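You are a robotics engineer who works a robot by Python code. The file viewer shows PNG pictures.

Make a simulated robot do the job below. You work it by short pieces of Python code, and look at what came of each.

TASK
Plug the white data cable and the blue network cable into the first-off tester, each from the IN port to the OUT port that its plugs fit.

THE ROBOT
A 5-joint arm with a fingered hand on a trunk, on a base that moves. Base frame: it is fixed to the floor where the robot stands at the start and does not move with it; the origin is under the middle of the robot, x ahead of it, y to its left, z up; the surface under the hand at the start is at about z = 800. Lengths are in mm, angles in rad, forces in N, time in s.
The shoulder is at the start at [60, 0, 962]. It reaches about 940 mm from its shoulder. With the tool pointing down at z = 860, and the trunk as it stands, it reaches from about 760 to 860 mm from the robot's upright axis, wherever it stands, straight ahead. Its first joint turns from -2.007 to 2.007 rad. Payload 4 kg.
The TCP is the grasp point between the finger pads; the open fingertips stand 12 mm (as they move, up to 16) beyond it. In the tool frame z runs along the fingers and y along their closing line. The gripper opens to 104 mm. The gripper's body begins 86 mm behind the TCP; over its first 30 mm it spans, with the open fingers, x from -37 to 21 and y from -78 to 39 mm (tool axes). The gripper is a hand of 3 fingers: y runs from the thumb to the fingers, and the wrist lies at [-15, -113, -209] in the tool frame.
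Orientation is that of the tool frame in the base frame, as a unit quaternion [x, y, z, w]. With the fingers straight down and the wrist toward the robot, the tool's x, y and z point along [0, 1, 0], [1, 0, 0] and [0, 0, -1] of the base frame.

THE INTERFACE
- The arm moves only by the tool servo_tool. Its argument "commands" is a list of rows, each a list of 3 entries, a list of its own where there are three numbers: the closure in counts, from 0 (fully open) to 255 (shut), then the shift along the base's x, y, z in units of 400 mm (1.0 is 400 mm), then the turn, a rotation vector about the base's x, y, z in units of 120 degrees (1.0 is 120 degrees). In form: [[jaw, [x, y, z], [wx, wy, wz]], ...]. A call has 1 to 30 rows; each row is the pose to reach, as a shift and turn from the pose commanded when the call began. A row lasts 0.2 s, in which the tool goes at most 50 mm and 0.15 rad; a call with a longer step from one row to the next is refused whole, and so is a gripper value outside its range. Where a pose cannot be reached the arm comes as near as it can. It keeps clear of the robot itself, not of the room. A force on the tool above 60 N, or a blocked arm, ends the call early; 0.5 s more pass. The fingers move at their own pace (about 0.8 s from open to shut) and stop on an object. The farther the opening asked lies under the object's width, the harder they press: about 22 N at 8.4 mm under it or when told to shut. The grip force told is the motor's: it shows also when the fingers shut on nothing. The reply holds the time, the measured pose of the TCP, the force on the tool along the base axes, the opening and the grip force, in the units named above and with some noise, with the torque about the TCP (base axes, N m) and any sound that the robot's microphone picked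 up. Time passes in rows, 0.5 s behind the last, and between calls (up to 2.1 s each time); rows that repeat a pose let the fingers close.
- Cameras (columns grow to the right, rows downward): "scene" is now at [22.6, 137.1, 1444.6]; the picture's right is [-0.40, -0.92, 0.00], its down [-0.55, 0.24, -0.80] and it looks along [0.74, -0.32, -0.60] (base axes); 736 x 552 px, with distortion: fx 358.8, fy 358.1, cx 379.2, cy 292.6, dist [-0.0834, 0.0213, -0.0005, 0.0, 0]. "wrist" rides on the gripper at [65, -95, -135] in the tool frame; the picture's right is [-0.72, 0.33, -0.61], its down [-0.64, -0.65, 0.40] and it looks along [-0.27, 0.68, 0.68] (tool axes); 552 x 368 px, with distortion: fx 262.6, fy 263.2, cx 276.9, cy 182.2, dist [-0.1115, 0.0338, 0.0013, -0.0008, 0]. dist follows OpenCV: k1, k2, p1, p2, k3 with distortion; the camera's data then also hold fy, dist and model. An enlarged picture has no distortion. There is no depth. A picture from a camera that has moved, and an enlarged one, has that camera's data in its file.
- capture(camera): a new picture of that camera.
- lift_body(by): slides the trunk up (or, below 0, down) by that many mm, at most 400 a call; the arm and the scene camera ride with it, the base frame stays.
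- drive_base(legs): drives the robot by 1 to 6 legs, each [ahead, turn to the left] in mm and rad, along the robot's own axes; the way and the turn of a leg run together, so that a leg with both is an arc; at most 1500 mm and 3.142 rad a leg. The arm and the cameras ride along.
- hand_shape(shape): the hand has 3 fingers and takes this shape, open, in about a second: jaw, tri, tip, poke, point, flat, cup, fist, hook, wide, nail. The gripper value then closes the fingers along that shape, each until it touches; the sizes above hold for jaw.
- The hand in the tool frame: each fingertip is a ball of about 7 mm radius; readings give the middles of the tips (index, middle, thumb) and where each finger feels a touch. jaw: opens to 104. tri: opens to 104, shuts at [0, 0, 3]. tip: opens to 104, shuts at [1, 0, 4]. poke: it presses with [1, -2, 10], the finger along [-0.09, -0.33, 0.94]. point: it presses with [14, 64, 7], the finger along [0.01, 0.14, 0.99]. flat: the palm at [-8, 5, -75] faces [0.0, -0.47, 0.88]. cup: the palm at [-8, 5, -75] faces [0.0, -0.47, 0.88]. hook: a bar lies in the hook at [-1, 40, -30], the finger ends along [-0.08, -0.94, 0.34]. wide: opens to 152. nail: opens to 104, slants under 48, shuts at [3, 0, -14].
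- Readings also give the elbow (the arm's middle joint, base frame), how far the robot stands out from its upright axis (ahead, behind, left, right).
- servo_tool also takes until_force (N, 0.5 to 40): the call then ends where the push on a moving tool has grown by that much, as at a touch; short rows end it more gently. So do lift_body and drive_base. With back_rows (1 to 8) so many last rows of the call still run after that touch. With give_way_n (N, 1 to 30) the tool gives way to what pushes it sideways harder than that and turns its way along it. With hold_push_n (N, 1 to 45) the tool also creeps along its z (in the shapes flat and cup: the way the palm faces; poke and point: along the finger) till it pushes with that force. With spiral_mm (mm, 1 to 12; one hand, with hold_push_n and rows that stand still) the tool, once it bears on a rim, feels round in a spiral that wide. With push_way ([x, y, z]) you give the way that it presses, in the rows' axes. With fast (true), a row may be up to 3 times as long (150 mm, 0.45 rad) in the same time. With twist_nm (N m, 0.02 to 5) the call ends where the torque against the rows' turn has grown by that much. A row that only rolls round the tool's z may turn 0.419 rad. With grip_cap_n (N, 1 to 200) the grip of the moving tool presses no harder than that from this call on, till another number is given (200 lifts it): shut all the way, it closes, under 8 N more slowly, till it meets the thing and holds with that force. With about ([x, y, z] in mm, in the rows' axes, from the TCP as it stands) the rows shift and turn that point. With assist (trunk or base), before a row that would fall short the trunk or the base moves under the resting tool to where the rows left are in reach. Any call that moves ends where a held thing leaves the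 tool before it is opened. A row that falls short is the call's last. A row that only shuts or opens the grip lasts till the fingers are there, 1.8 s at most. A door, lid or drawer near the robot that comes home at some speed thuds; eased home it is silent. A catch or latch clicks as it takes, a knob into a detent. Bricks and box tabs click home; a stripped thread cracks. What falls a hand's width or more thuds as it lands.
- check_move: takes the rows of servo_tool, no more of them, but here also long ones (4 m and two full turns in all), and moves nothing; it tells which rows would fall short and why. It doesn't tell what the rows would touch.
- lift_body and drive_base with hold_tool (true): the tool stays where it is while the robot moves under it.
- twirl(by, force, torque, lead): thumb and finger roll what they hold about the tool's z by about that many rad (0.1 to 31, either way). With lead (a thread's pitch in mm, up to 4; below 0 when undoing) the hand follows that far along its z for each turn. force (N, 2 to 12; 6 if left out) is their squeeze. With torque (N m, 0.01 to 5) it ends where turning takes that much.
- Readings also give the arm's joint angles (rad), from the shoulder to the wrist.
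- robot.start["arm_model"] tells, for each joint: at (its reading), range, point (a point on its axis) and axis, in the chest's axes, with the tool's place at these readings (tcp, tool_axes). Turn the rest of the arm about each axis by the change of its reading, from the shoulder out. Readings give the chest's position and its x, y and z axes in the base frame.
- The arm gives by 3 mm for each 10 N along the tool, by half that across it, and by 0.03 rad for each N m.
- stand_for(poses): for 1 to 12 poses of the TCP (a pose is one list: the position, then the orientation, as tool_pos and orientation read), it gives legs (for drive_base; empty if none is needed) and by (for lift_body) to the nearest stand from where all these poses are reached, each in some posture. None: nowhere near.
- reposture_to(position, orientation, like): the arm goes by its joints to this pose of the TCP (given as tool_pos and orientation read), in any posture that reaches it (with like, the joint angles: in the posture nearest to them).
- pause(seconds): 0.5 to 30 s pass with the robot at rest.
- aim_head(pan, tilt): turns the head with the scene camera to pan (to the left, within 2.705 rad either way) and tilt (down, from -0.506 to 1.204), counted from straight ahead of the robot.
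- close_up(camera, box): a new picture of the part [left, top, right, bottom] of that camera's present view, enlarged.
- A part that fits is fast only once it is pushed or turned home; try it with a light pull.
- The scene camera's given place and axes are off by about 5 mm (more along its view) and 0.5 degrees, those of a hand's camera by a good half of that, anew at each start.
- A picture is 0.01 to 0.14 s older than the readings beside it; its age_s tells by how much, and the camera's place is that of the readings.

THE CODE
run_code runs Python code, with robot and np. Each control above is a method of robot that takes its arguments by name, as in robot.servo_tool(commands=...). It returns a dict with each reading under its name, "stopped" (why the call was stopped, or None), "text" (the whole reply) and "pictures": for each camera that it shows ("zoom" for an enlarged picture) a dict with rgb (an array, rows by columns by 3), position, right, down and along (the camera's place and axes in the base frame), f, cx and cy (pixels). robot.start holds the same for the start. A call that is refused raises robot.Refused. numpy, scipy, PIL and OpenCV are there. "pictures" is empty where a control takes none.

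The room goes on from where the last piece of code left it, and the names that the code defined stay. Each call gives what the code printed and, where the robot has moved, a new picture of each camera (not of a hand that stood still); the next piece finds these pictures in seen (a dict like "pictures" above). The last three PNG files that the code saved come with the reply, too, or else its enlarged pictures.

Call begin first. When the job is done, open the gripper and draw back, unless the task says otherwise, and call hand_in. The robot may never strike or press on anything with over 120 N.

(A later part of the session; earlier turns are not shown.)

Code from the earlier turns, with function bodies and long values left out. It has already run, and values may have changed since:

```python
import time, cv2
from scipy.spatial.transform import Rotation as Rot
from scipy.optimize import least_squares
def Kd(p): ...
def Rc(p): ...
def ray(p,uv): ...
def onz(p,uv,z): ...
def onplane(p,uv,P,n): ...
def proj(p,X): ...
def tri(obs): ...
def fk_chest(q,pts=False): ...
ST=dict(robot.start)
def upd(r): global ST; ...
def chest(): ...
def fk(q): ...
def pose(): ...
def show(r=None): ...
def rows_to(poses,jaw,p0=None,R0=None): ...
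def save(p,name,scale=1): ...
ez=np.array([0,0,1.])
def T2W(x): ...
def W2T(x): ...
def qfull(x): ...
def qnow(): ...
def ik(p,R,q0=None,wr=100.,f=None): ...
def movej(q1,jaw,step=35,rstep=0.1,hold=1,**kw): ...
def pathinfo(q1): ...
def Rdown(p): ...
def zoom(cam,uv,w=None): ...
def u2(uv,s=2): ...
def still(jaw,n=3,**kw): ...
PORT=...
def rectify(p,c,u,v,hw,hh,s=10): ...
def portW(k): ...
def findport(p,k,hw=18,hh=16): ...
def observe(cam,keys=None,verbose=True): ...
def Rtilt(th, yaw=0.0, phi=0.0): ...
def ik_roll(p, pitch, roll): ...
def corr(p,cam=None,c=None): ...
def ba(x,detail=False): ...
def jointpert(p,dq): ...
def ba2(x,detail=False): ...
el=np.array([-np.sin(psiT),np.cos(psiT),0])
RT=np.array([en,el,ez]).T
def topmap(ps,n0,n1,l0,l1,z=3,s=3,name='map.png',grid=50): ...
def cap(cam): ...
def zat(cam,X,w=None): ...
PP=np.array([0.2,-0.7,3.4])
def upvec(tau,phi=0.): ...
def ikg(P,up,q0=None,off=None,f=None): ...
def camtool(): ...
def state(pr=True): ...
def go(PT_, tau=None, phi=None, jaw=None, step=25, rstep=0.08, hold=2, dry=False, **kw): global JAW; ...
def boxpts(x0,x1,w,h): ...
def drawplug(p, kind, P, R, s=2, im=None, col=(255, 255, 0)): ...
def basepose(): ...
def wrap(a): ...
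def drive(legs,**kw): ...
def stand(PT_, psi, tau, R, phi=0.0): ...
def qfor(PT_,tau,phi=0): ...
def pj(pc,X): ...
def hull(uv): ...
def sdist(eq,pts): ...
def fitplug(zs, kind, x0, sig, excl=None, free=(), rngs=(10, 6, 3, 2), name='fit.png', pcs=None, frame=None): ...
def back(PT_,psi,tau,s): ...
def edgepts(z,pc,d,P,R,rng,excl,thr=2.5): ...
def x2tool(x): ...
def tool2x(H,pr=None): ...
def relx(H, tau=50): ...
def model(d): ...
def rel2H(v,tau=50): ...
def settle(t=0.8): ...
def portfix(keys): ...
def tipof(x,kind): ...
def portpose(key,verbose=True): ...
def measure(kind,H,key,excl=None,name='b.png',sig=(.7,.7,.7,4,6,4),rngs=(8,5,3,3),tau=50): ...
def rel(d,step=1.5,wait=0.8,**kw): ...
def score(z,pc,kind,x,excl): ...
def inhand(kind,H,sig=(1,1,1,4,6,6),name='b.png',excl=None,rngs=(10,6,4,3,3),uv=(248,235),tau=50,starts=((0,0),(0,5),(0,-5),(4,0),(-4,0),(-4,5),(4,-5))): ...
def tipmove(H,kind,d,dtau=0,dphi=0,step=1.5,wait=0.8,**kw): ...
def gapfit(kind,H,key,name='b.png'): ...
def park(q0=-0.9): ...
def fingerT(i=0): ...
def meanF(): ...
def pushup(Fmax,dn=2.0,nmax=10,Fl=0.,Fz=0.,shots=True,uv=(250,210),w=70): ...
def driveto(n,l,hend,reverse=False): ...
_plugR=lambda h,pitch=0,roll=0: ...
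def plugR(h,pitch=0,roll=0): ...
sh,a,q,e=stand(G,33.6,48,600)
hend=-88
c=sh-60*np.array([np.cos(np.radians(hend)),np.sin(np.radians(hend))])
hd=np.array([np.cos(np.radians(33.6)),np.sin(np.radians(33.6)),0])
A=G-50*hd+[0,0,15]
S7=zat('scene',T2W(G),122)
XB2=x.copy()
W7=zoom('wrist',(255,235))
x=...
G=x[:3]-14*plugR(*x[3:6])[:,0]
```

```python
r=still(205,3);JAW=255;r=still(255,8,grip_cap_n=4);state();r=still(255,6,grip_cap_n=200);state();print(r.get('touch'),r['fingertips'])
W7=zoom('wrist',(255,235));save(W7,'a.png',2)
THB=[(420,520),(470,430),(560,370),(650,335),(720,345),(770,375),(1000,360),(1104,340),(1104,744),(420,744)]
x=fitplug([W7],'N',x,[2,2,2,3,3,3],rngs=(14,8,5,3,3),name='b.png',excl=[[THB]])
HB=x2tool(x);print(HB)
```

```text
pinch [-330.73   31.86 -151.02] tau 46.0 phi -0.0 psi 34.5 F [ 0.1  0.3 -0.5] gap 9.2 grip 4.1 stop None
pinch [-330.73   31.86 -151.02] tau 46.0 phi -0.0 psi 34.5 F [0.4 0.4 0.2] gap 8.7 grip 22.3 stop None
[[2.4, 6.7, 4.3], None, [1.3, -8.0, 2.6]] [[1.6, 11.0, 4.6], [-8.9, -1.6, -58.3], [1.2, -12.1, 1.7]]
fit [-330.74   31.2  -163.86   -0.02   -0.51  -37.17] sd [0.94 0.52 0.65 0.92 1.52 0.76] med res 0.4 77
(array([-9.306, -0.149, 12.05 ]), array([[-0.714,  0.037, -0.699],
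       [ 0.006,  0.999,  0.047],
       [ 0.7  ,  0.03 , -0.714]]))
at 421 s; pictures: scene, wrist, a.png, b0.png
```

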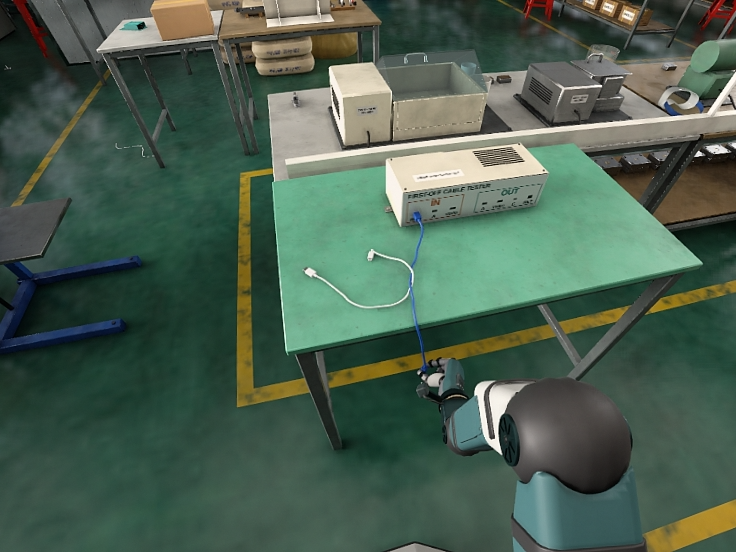

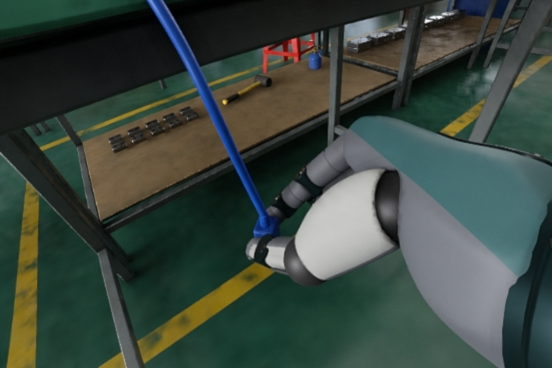

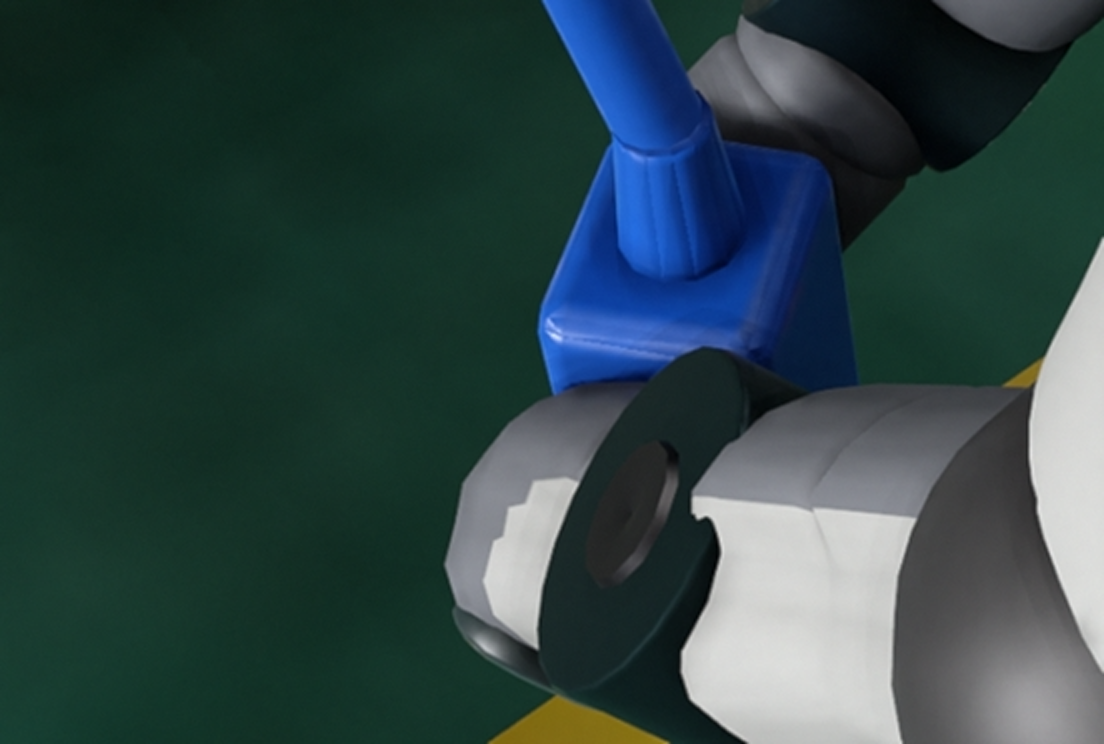

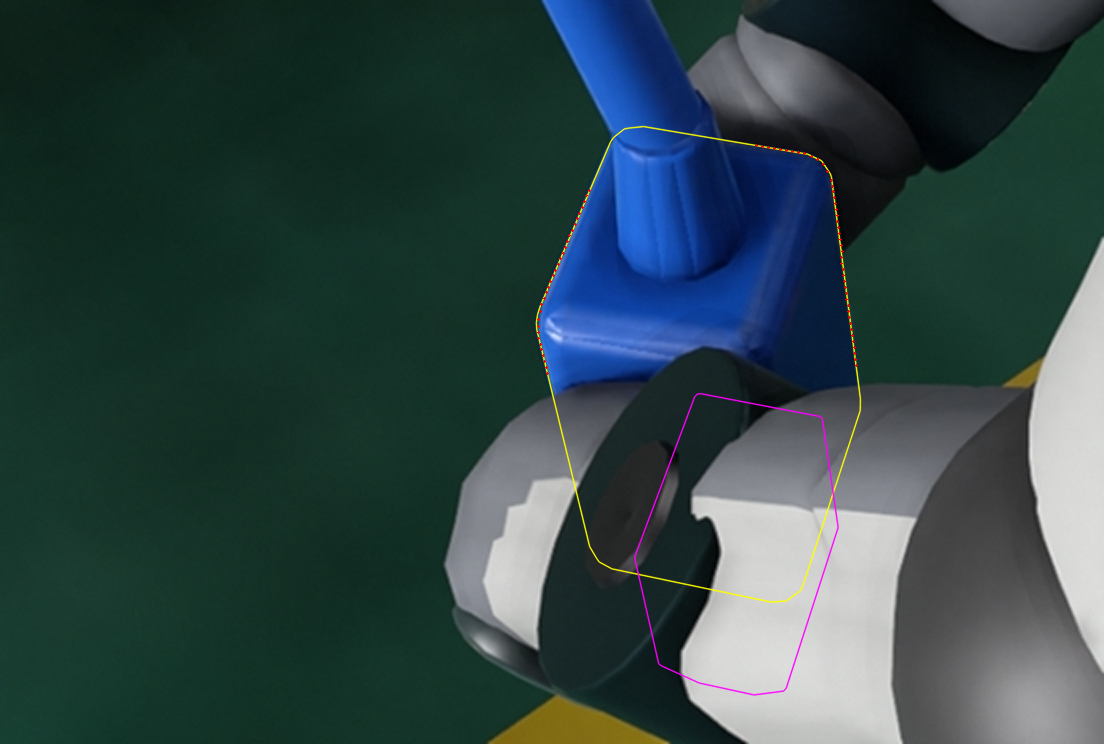

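```python
FR=np.eye(3)
for P,t in [([-360,20,-70],32),([-375,-15,30],5),([-345,-70,70],-25),([-290,-120,60],-44)]:
    r=go(P,t,0,step=12,rstep=0.06);state()
    if r['stopped']: break
settle();print(tool2x(HB))
zz=zat('scene',T2W([-180,0,0]),260);save(zz,'a.png')
save(zoom('wrist',(255,235)),'b.png',2)
```

```text
pinch [-361.49   18.74  -69.8 ] tau 31.9 phi 0.0 psi 41.7 F [-1.1  1.2 -0.4] gap 8.4 grip 21.7 stop None
pinch [-373.98  -13.5    28.92] tau 4.9 phi -0.0 psi 68.4 F [ 1.3 -0.2 -0.7] gap 7.9 grip 22.2 stop None
pinch [-344.87  -72.33   70.67] tau -25.1 phi -0.1 psi 102.8 F [ 0.8 -0.2 -0.1] gap 8.0 grip 22.1 stop None
pinch [-290.36 -120.73   61.28] tau -43.8 phi 0.3 psi 114.4 F [ 0.4  0.5 -0.8] gap 8.0 grip 21.8 stop None
[-284.508 -132.069   61.606  -65.292   -0.612   -2.391]
at 434 s; pictures: scene, wrist, a.png, b.png
```

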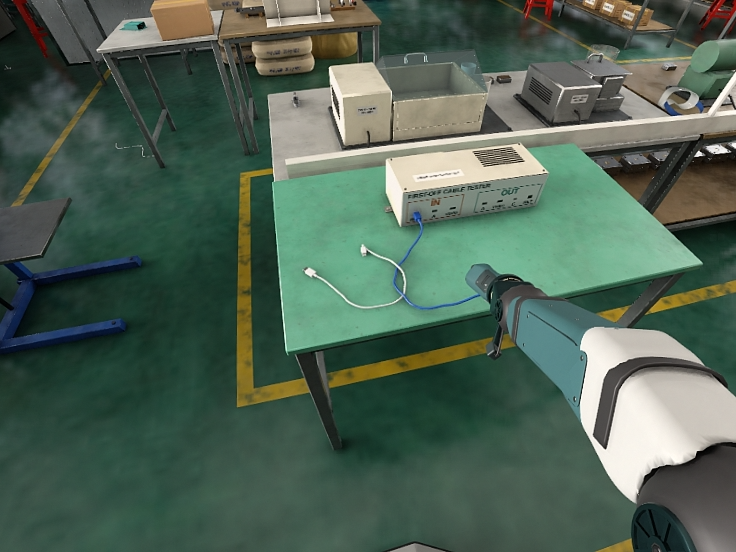

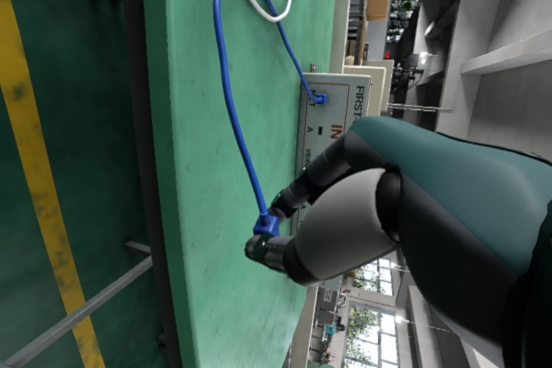

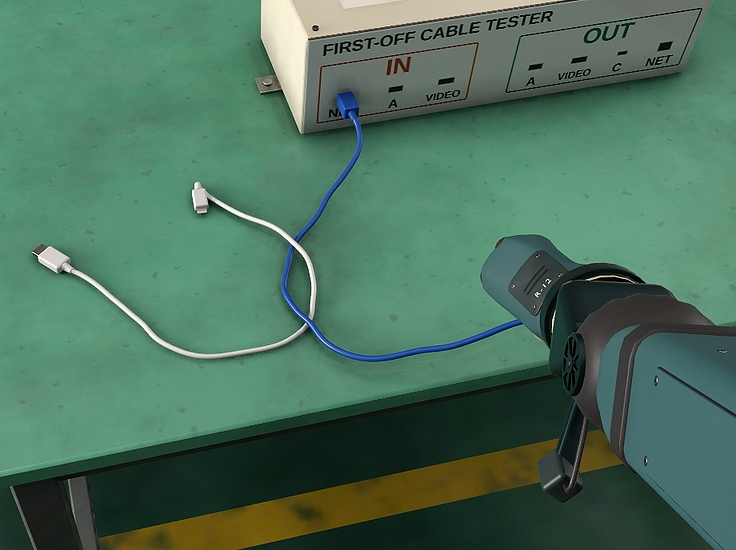

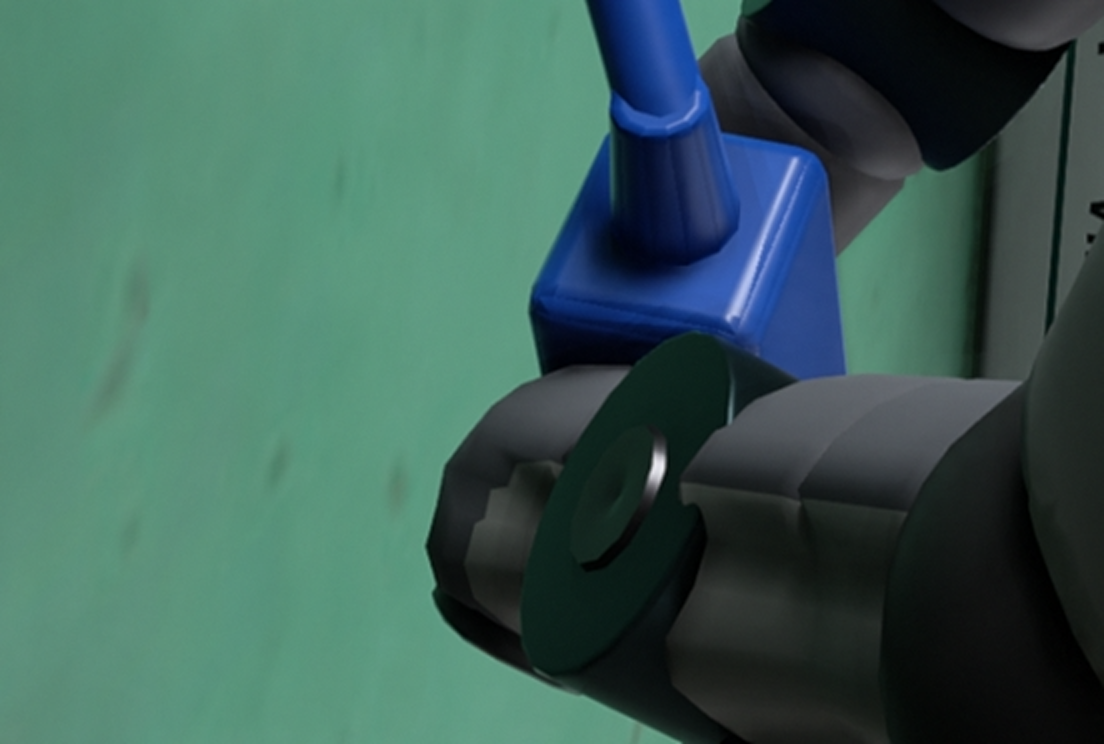

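```python
print(stand([-25,-360,40],180,-44,800))
r=go([-230,-150,55],-44,0,step=15)
legs=[[88,0]]*3+[[88.5,3.8]]*10
for i,lg in enumerate(legs):
    r=drive([lg])
    if r['stopped']: break
    s=(i+1)/len(legs);HOLD=np.array([-230,-150,55])*(1-s)+np.array([-110,-320,50])*s
    r=go(HOLD,-44,0,step=20,hold=1);state()
    if r['stopped']: break
r=upd(robot.aim_head(pan=1.6,tilt=0.8))
zz=zat('scene',T2W([-130,-100,0]),260);save(zz,'a.png')
```

```text
(array([-584.729, -931.579]), np.float64(45.600130236328226), array([-0.03 ,  0.925,  0.   ,  1.135,  0.   ,  0.123, -1.013]), np.float64(2.1927807176943678e-13))
base (array([-927.192,   86.682]), np.float64(-87.99216114498606)) [-93.8, 79.8, -1.969] [-93.7, 78.4, 961.9] None
pinch [-220.49 -161.82   54.03] tau -44.0 phi 0.1 psi 119.5 F [-0.8 -0.2  0.4] gap 8.7 grip 22.3 stop None
base (array([-924.009,   -0.583]), np.float64(-87.97409335818566)) [-125.6, -4.3, -1.973] [-127.3, -2.2, 961.2] None
pinch [-210.35 -176.19   53.89] tau -44.1 phi 0.0 psi 125.5 F [-0.  -0.4 -0.3] gap 8.7 grip 22.1 stop None
base (array([-920.058,  -87.604]), np.float64(-87.99965867706408)) [-163.4, -82.5, -1.97] [-160.1, -82.9, 962.1] None
pinch [-201.4  -189.82   55.07] tau -44.0 phi 0.2 psi 131.4 F [0.5 0.1 0.1] gap 8.7 grip 21.9 stop None
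base (array([-913.773, -174.432]), np.float64(-84.13819360465244)) [-191.4, -163.3, -1.904] [-190.7, -164.4, 960.9] None
pinch [-191.99 -202.16   53.5 ] tau -43.9 phi 0.2 psi 137.4 F [-0.2  0.4  0. ] gap 8.7 grip 22.0 stop None
base (array([-903.015, -264.044]), np.float64(-80.31508425780098)) [-220.2, -249.6, -1.834] [-218.4, -250.3, 961.1] None
pinch [-183.37 -214.31   52.46] tau -44.0 phi 0.1 psi 143.3 F [-0.3  0.1 -0.4] gap 8.3 grip 21.9 stop None
base (array([-885.716, -350.646]), np.float64(-76.48537102646885)) [-238.1, -339.1, -1.769] [-238.9, -336.2, 962.3] None
pinch [-173.66 -227.59   52.77] tau -44.0 phi -0.0 psi 149.3 F [-0.3  0.4 -0.4] gap 8.2 grip 21.6 stop None
base (array([-862.061, -437.184]), np.float64(-72.70457046942788)) [-253.3, -425.4, -1.7] [-253.6, -424.7, 961.5] None
pinch [-165.25 -242.71   53.97] tau -44.0 phi -0.1 psi 155.2 F [ 0.5 -0.2  0.2] gap 7.3 grip 22.1 stop None
base (array([-831.844, -520.04 ]), np.float64(-68.99071306827193)) [-267.4, -511.7, -1.631] [-260.8, -512.6, 962.3] None
pinch [-154.28 -256.49   51.46] tau -44.0 phi -0.0 psi 160.8 F [ 0.4  0.6 -0.6] gap 7.2 grip 22.0 stop None
base (array([-797.973, -600.554]), np.float64(-65.15501676082634)) [-262.0, -598.5, -1.565] [-263.7, -599.9, 962.0] None
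pinch [-147.76 -266.91   51.79] tau -43.9 phi -0.0 psi 166.6 F [-0.6  0.4 -0.5] gap 7.2 grip 22.3 stop None
base (array([-757.109, -680.711]), np.float64(-61.4277349237093)) [-261.5, -684.7, -1.505] [-260.1, -689.8, 961.8] None
pinch [-138.31 -281.21   51.44] tau -43.8 phi -0.2 psi 172.1 F [-1.2 -0.2  0.2] gap 7.3 grip 22.4 stop None
base (array([-713.958, -756.512]), np.float64(-57.62660238992486)) [-252.2, -777.4, -1.438] [-252.6, -776.7, 962.4] None
pinch [-129.88 -292.78   50.52] tau -44.1 phi 0.1 psi 177.8 F [-0.5 -0.   0.9] gap 7.1 grip 21.8 stop None
base (array([-663.84 , -829.987]), np.float64(-53.70371448726185)) [-236.4, -866.6, -1.366] [-237.8, -864.4, 962.7] None
pinch [-119.51 -305.27   49.16] tau -44.0 phi 0.0 psi -177.0 F [-0.4 -0.1  0.1] gap 7.2 grip 21.9 stop None
base (array([-608.908, -899.814]), np.float64(-49.83700353431221)) [-216.7, -949.4, -1.304] [-217.1, -950.8, 962.6] None
pinch [-110.12 -319.7    49.63] tau -44.0 phi -0.1 psi -171.7 F [-0.4  0.1 -0.4] gap 7.2 grip 21.9 stop None
at 468 s; pictures: scene, wrist, a.png
```

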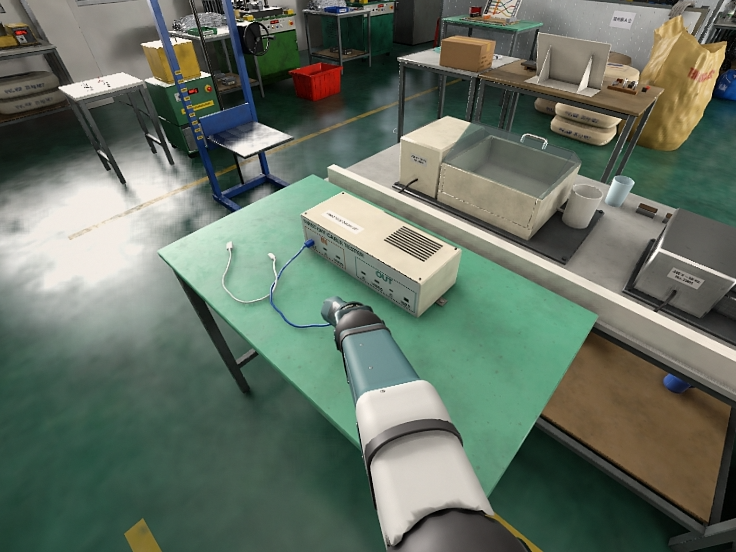

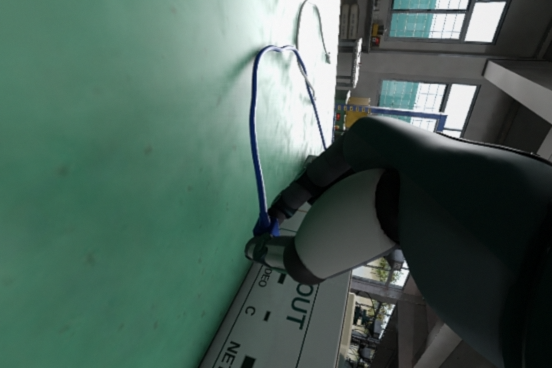

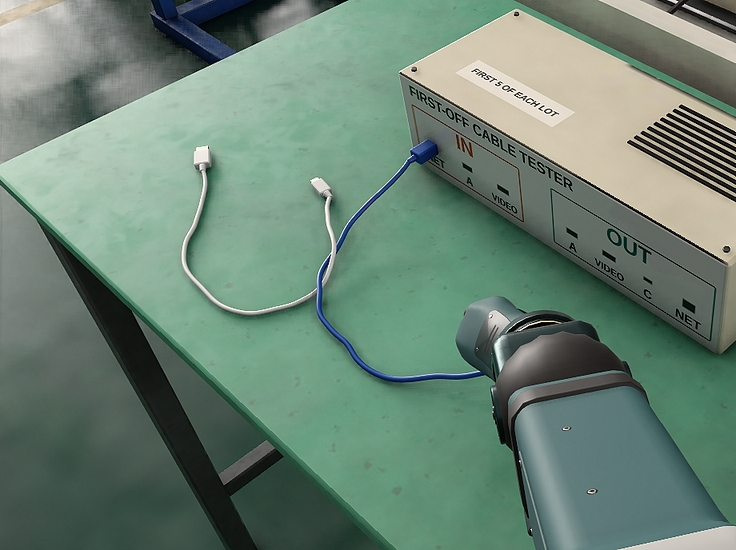

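```python
settle()
def bright(z,g=0.5):
    z=dict(z);z['rgb']=(255*(z['rgb']/255.)**g).astype('u1');return z
z=bright(zoom('wrist',(255,235)),0.6);save(z,'a.png',2);print(ST.get('touch'),ST['fingertips'])
x=fitplug([z],'N',tool2x(HB),[1,1,1,6,8,6],rngs=(14,8,5,3,3),name='b.png',excl=[[THB]]);print(tool2x(HB))
```

```text
[[2.6, 7.0, 4.4], None, [1.6, -7.8, 3.2]] [[2.2, 11.9, 4.2], [-7.0, -2.7, -58.8], [1.9, -12.5, 3.0]]
fit [ -97.45 -317.07   49.15    8.54   -1.46   -1.64] sd [0.4  0.78 0.37 1.43 0.7  0.63] med res 0.43 77
[ -97.714 -317.007   49.982    8.636   -0.422   -2.726]
at 469 s; pictures: scene, wrist, a.png, b0.png
```

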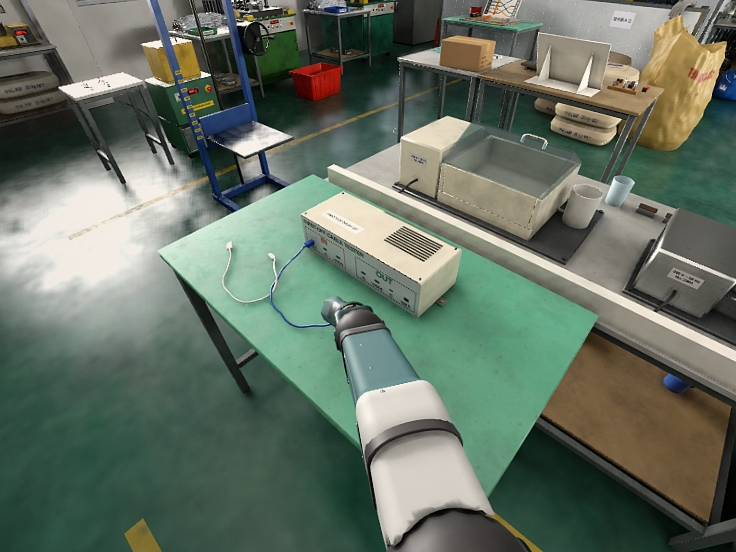

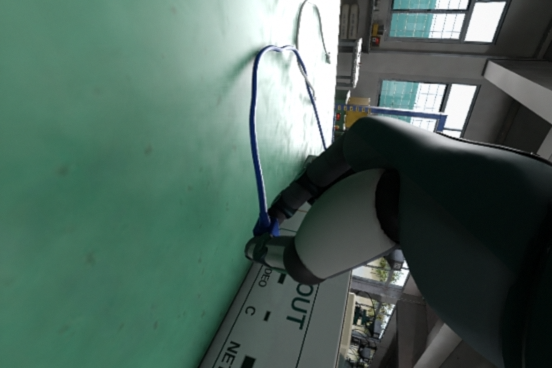

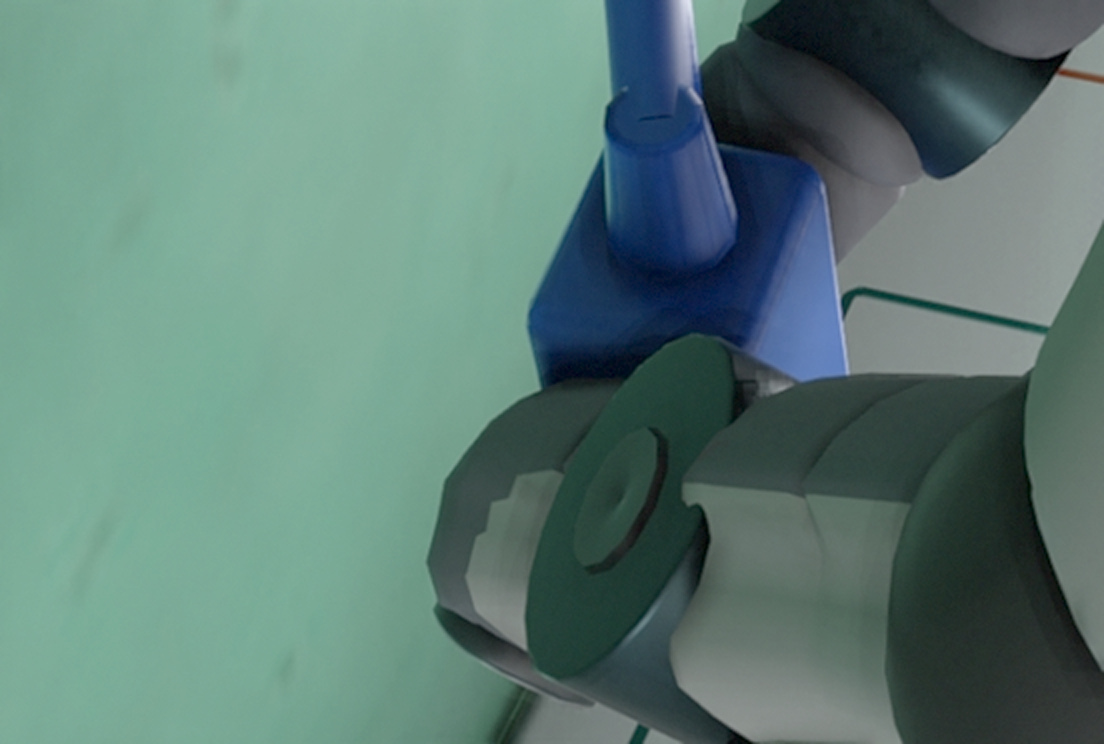

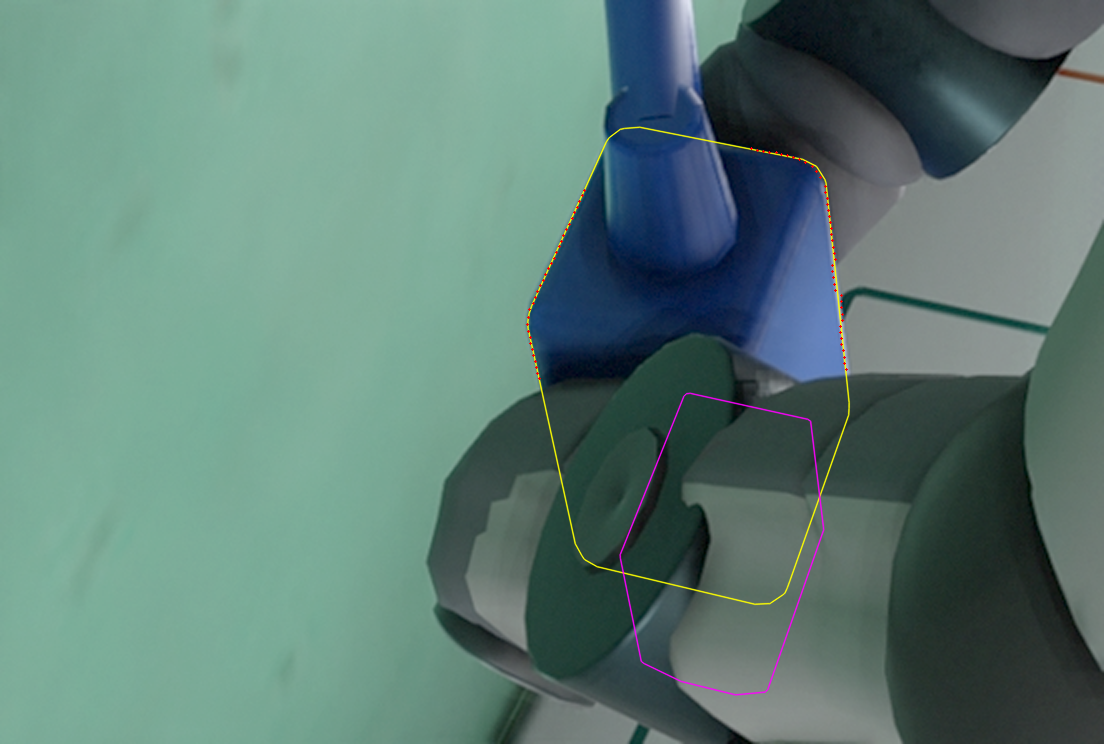

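```python
HB=x2tool(x)
r=go([-60,-350,41],-44.5,0,step=10);r=go([-42,-360,40.5],-45,0,step=4);settle();state()
f=cap('wrist');im=cv2.resize(bright(f,0.6)['rgb'],None,fx=2,fy=2,interpolation=cv2.INTER_CUBIC)
for k in PORT:
    u=(proj(corr(f),portW(k))+.5)*2-.5;cv2.circle(im,tuple(u.astype(int)),6,(255,255,0),1)
save(im,'a.png');print(tool2x(HB))
USEKEY=True;v=portpose('oN')
zz=zat('scene',T2W([-20,-360,40]),122);save(zz,'b.png')
```

```text
pinch [ -42.9  -358.82   41.35] tau -44.9 phi -0.0 psi -176.9 F [ 0.2 -0.  -0.5] gap 7.2 grip 22.1 stop None
[ -29.834 -357.668   41.099    3.278   -0.583   -1.618]
tester offset [ 1.35 -2.16 -0.02] mrad [-0.3 -0.   1.7] sd [1.34 1.65 0.62] ['iA', 'iV'] res px [ 0.   0.1  0.  -0.1]
at 473 s; pictures: scene, wrist, a.png, b.png
```

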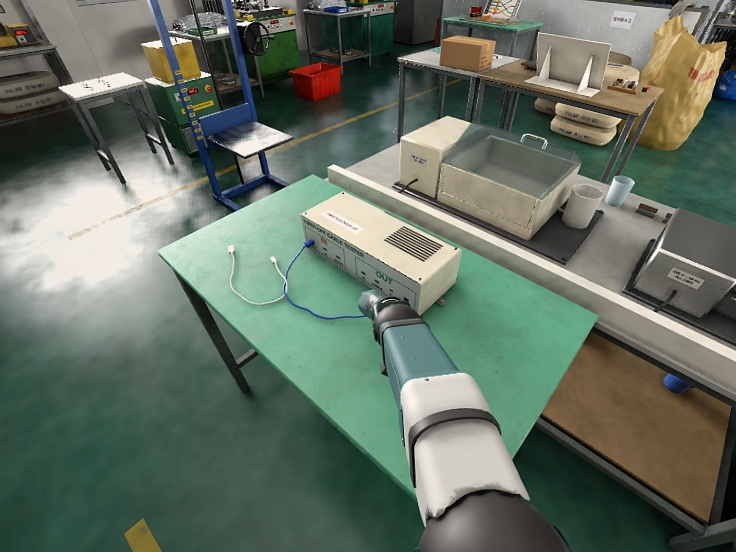

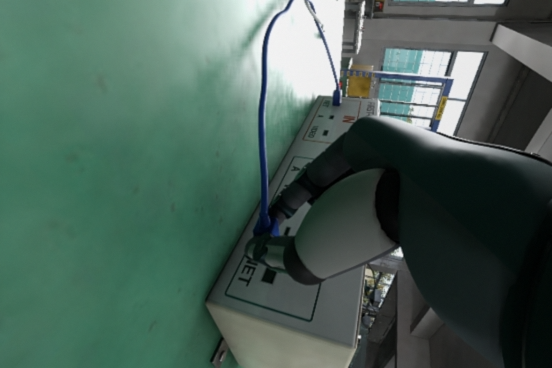

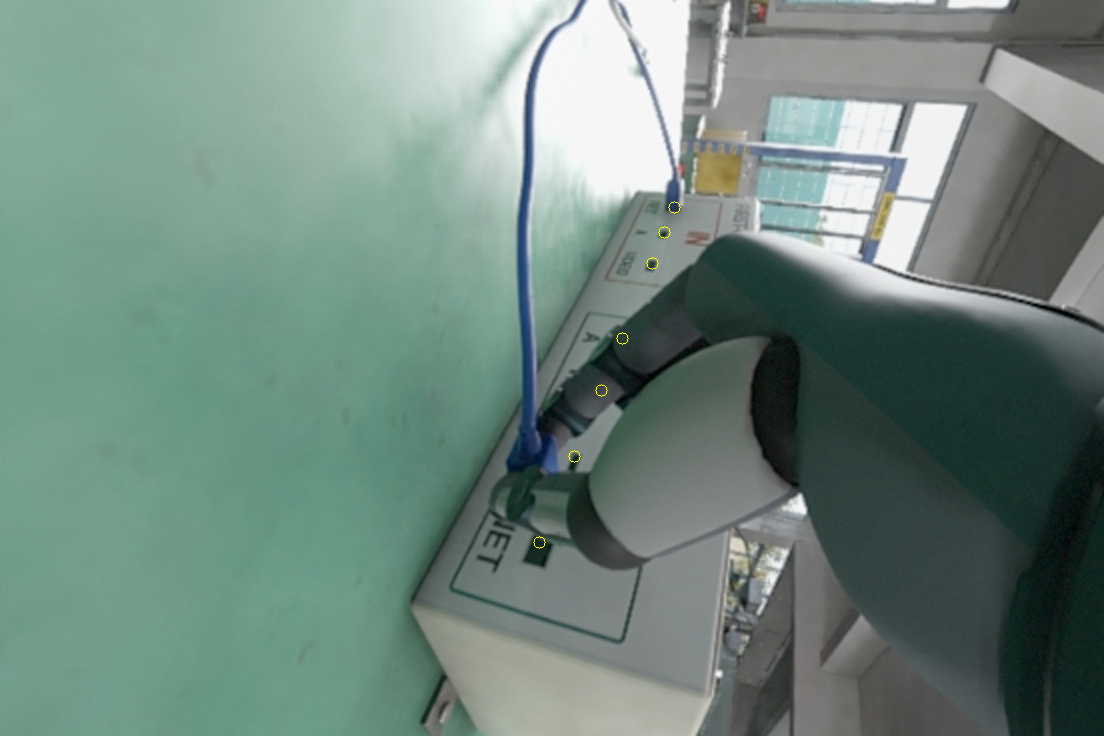

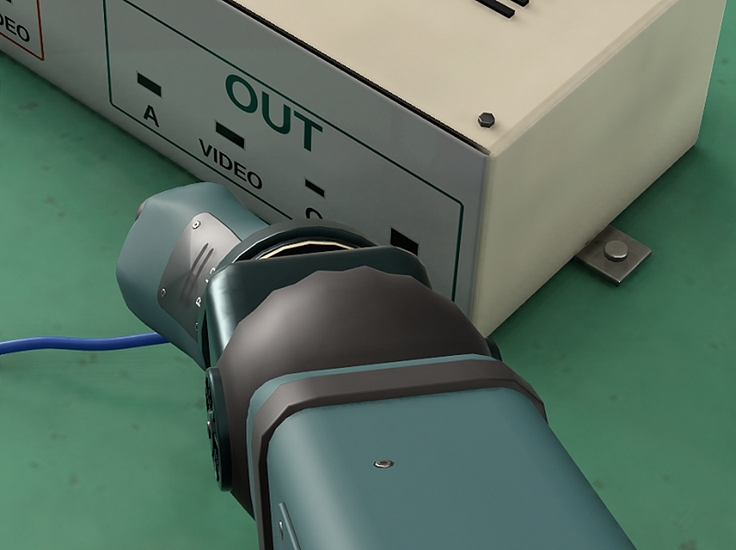

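```python
za=bright(zoom('wrist',(268,275)),0.6);zb=bright(zoom('wrist',(286,232)),0.6);save(za,'a.png',2);save(zb,'b.png',2)
save(np.hstack([rectify(corr(za),portW('oN'),-el,-ez,22,16),rectify(corr(zb),portW('oC'),-el,-ez,22,16)]),'c.png')
```

```text
at 473 s; pictures: a.png, b.png, c.png
```

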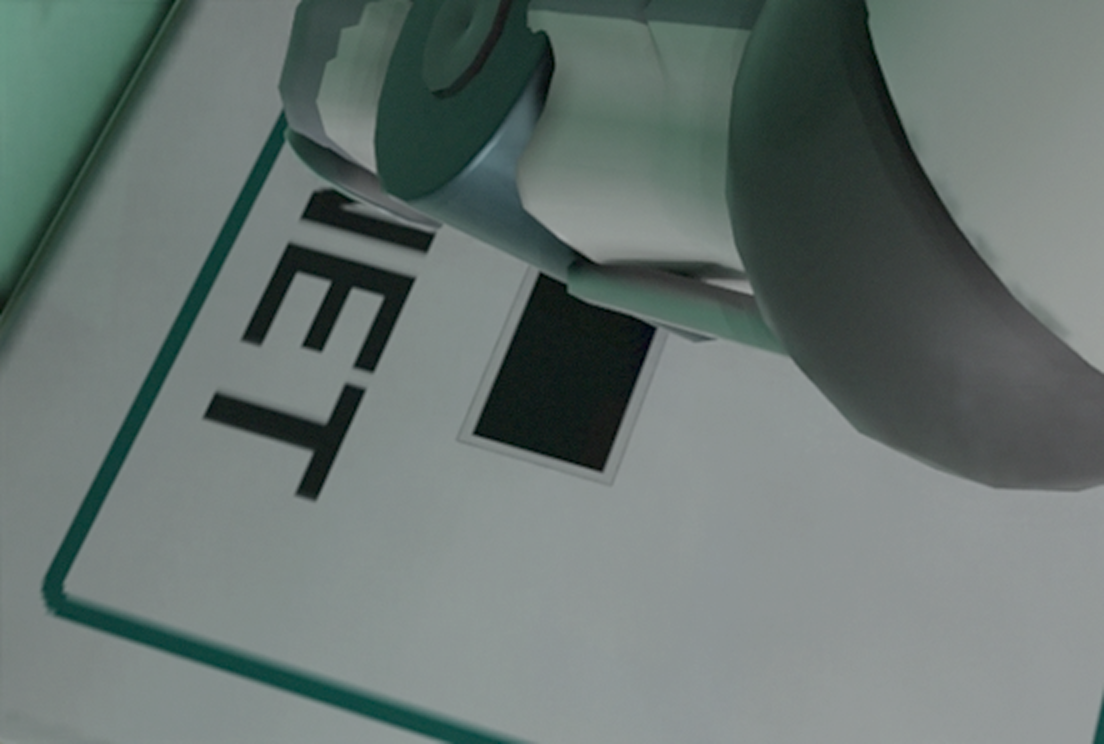

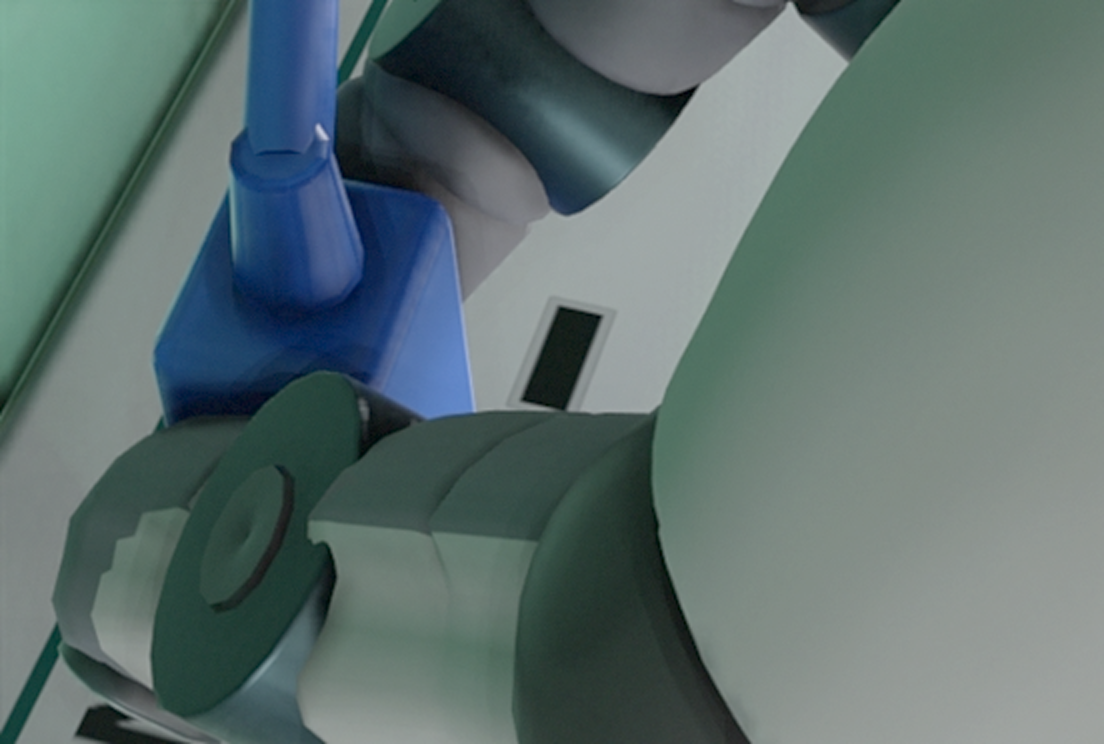

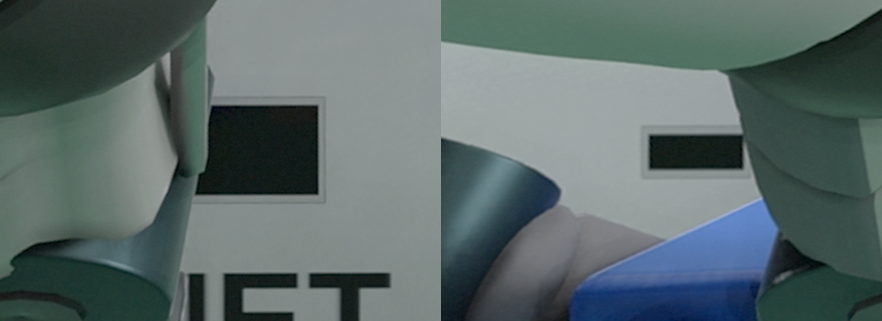

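```python
def solvepose(ob,key,verbose=True):
    c=portW(key)
    def res(v):
        R=Rot.from_rotvec(RT@v[3:]).as_matrix()
        return np.r_[np.concatenate([(pj(pc,(c+RT@v[:3]+R@(X-c))[None])[0]-uv)/0.4 for X,pc,uv in ob]),v[:3]/3,v[3:]/0.006]
    s=least_squares(res,np.zeros(6),x_scale=[1,1,1,.004,.004,.004],loss='soft_l1',f_scale=2);sd=np.sqrt(np.diag(np.linalg.inv(s.jac.T@s.jac)))
    if verbose: print('tester offset',s.x[:3].round(2),'mrad',(s.x[3:]*1000).round(1),'sd',sd[:3].round(2),'res px',(s.fun[:-6]*.4).round(1))
    return s.x
def portobs(keys):
    f=cap('wrist');ob=[]
    for k in keys:
        uv=proj(corr(f),portW(k))
        if not(12<uv[0]<540 and 12<uv[1]<356): continue
        z=zoom('wrist',uv);pc=corr(z);b,im=findport(pc,k,22,11)
        if b is not None and -0.25<b[2]-PORT[k][2]<0.9 and -0.3<b[3]-PORT[k][3]<0.7: ob.append((portW(k),pc,b[0]))
    return ob
pa,pb=corr(za),corr(zb)
ob=portobs(['iA','iV'])+[(portW('oC'),pb,proj(pb,portW('oC')-3.4*el+0.78*ez)),(portW('oN')-6.4*el+4.45*ez,pa,proj(pa,portW('oN')-9.8*el+5.5*ez)),(portW('oN')-6.4*el-4.45*ez,pa,proj(pa,portW('oN')-9.8*el-3.4*ez))]
v=solvepose(ob,'oN')
def facept(v,key,X): c=portW(key);return c+RT@v[:3]+Rot.from_rotvec(RT@v[3:]).as_matrix()@(X-c)
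FEAT={}
def addfeat(name,l,z,v,key,hw=5,hh=5):
    X=T2W([0,l,z]);Xs=facept(v,key,X);R=Rot.from_rotvec(RT@v[3:]).as_matrix();zz=bright(zat('wrist',Xs),0.6)
    FEAT[name]=(X,rectify(corr(zz),Xs,-R@el,-R@ez,hw,hh),hw,hh)
zz=bright(zoom('wrist',(268,295),150),0.6);save(rectify(corr(zz),facept(v,'oN',T2W([0,-372,45])),-el,-ez,32,42),'a.png')
print('tip rel port',tipof(tool2x(HB),'N')-np.r_[0,PORT['oN'][:2]]-v[:3])
```

```text
tester offset [ 0.07 -3.36  0.99] mrad [-3.7  0.8 -0.9] sd [0.45 0.25 0.13] res px [-0.3  0.1  0.2 -0.2  0.4  0.3 -0.1 -0.2 -0.2 -0. ]
tip rel port [-16.624   6.453  -0.324]
at 473 s; pictures: a.png
```

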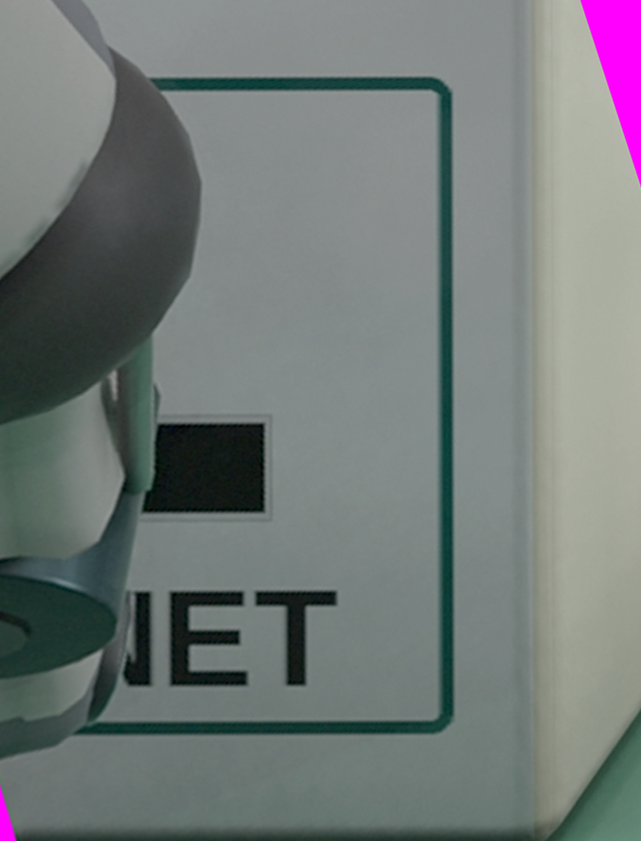

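```python
addfeat('TR',-383,77.5,v,'oN',4,4);addfeat('BR',-383,15.5,v,'oN',4,4);addfeat('T',-371,24,v,'oN',3.8,6);addfeat('oC',-314,40.3,v,'oN',5,3.2)
def featobs(names,v0,key,m=6):
    ob=[];f=corr(cap('wrist'))
    for n in names:
        X,T,hw,hh=FEAT[n];Xs=facept(v0,key,X);uv=proj(f,Xs)
        if not(10<uv[0]<542 and 10<uv[1]<358): continue
        z=bright(zoom('wrist',uv),0.6);pc=corr(z);im=rectify(pc,Xs,-el,-ez,hw+m,hh+m)
        R=cv2.matchTemplate(cv2.cvtColor(im,cv2.COLOR_RGB2GRAY),cv2.cvtColor(T,cv2.COLOR_RGB2GRAY),cv2.TM_CCOEFF_NORMED);_,mx,_,loc=cv2.minMaxLoc(R)
        print(n,round(mx,2),end='; ')
        if mx>0.9: ob.append((X,pc,proj(pc,Xs-el*(loc[0]/10-m)-ez*(loc[1]/10-m))))
    print();return ob
def measureB(H,v0,name='b.png',sig=(.5,.5,.5,2,3,3)):
    v=solvepose(portobs(['iA','iV'])+featobs(['TR','BR','T','oC'],v0,'oN'),'oN')
    z=bright(zoom('wrist',(255,235)),0.6);x=fitplug([z],'N',tool2x(H),np.array(sig),rngs=(8,5,3,3),name=name,excl=[[THB]])
    e=tipof(x,'N')-np.r_[0,PORT['oN'][:2]]-v[:3];p,R=camtool()
    print('TIP rel port',e.round(2),'angles',x[3:6].round(1),'pinch rel port',(W2T(p+R@PP)-np.r_[0,PORT['oN'][:2]]-v[:3]).round(2));return x2tool(x),v,e
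r=rel([11.5,-6.3,0.3],step=2.5)
HB1,v,e=measureB(HB,v)
```

```text
pinch [ -30.2  -364.44   42.61] tau -45.1 phi -0.0 psi -177.7 F [-0.5 -0.  -0.9] gap 7.2 grip 21.7 stop None
   mean F [-0.12  0.29 -0.33] torque [-0.01, 0.0, 0.0] touch [[1.6, 7.7, 4.0], None, [2.2, -7.9, 3.6]]
TR 0.99; BR 1.0; T 0.99; oC 0.44; 
tester offset [ 0.87 -2.76  0.98] mrad [-0.7  0.9  1. ] sd [0.17 0.09 0.05] res px [ 0.   0.  -0.  -0.   0.   0.1 -0.  -0.1]
fit [ -17.02 -363.38   42.39    2.54   -0.28   -1.88] sd [0.31 0.38 0.2  0.89 0.49 0.4 ] med res 0.44 77
TIP rel port [-4.61 -0.04  1.05] angles [ 2.5 -0.3 -1.9] pinch rel port [-31.07  -1.68   1.33]
at 476 s; pictures: scene, wrist, b0.png
```

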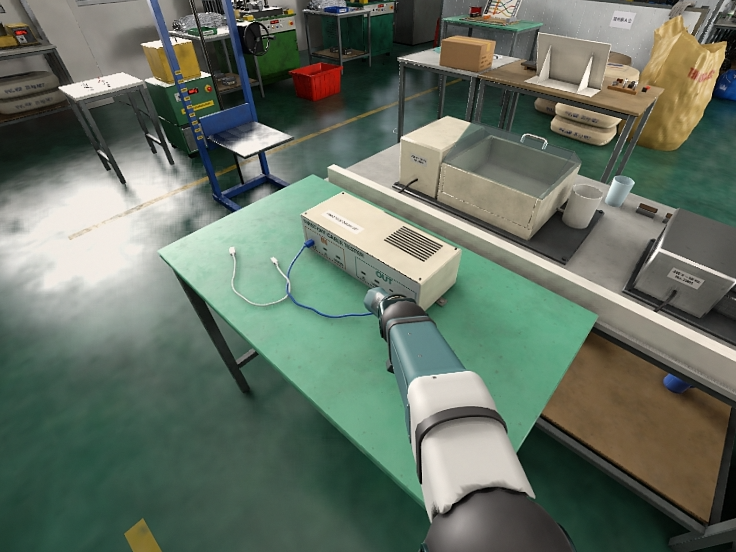

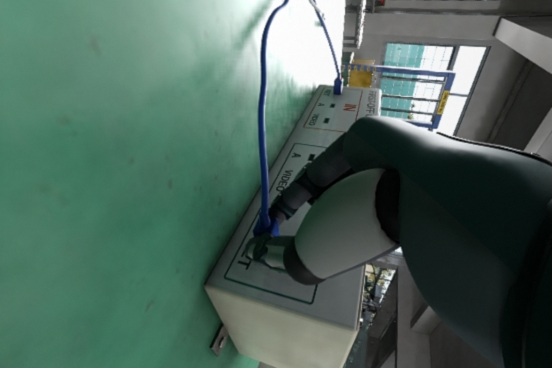

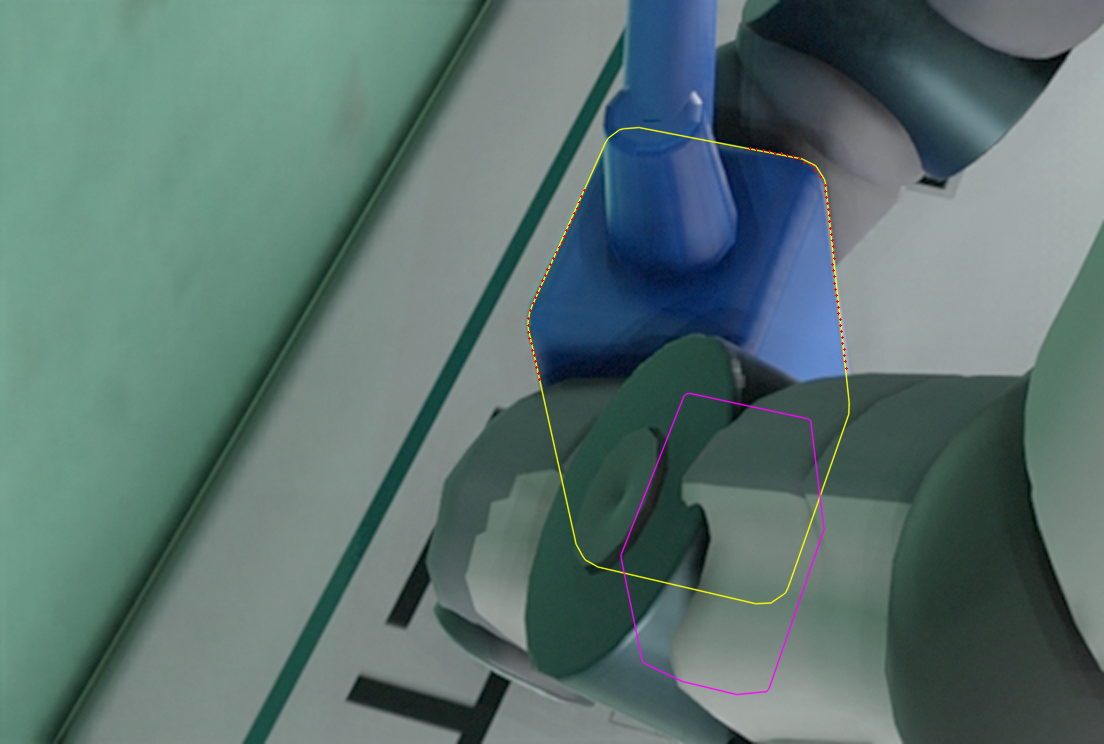

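```python
r=rel([2.5,0,-1.0],step=0.8,until_force=3)
HB1,v,e=measureB(HB,v,name=None)
r=rel([7,-e[1],-e[2]],step=0.6,until_force=3)
HB1,v,e=measureB(HB,v)
```

```text
pinch [ -29.1  -366.16   41.46] tau -45.1 phi -0.1 psi -177.8 F [0.2 0.2 0.1] gap 7.2 grip 21.7 stop None
   mean F [-0.08  0.01 -0.52] torque [0.02, -0.03, 0.0] touch [[2.4, 6.9, 3.6], None, [2.0, -7.7, 3.7]]
TR 1.0; BR 1.0; T 0.99; oC 0.44; 
tester offset [ 0.3  -4.48  1.08] mrad [-2.9 -1.7 -1.2] sd [0.16 0.09 0.05] res px [-0.   0.  -0.1  0.1 -0.1  0.2  0.2 -0.2]
fit [ -15.94 -365.14   41.25    2.4    -0.25   -1.96] sd [0.31 0.38 0.2  0.89 0.49 0.4 ] med res 0.42 77
TIP rel port [-2.96 -0.1  -0.19] angles [ 2.4 -0.3 -2. ] pinch rel port [-29.4   -1.68   0.08]
pinch [ -23.07 -365.74   41.93] tau -45.0 phi -0.1 psi -178.1 F [-2.7  0.5  0.5] gap 7.2 grip 21.9 stop None
   mean F [-2.77  0.69  0.05] torque [-0.02, 0.02, 0.03] touch [[2.1, 6.9, 4.0], None, [1.9, -8.2, 2.6]]
TR 1.0; BR 1.0; T 0.81; oC 0.44; 
tester offset [ 0.09 -3.91  1.41] mrad [-2.2  0.1  0.1] sd [0.17 0.09 0.05] res px [ 0.  0. -0. -0.  0. -0.]
fit [ -10.02 -364.71   41.71    1.75    0.14   -1.67] sd [0.32 0.38 0.2  0.92 0.51 0.41] med res 0.43 79
TIP rel port [ 3.18 -0.4   0.03] angles [ 1.7  0.1 -1.7] pinch rel port [-23.16  -1.83   0.23]
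at 482 s; pictures: scene, wrist, b0.png
```

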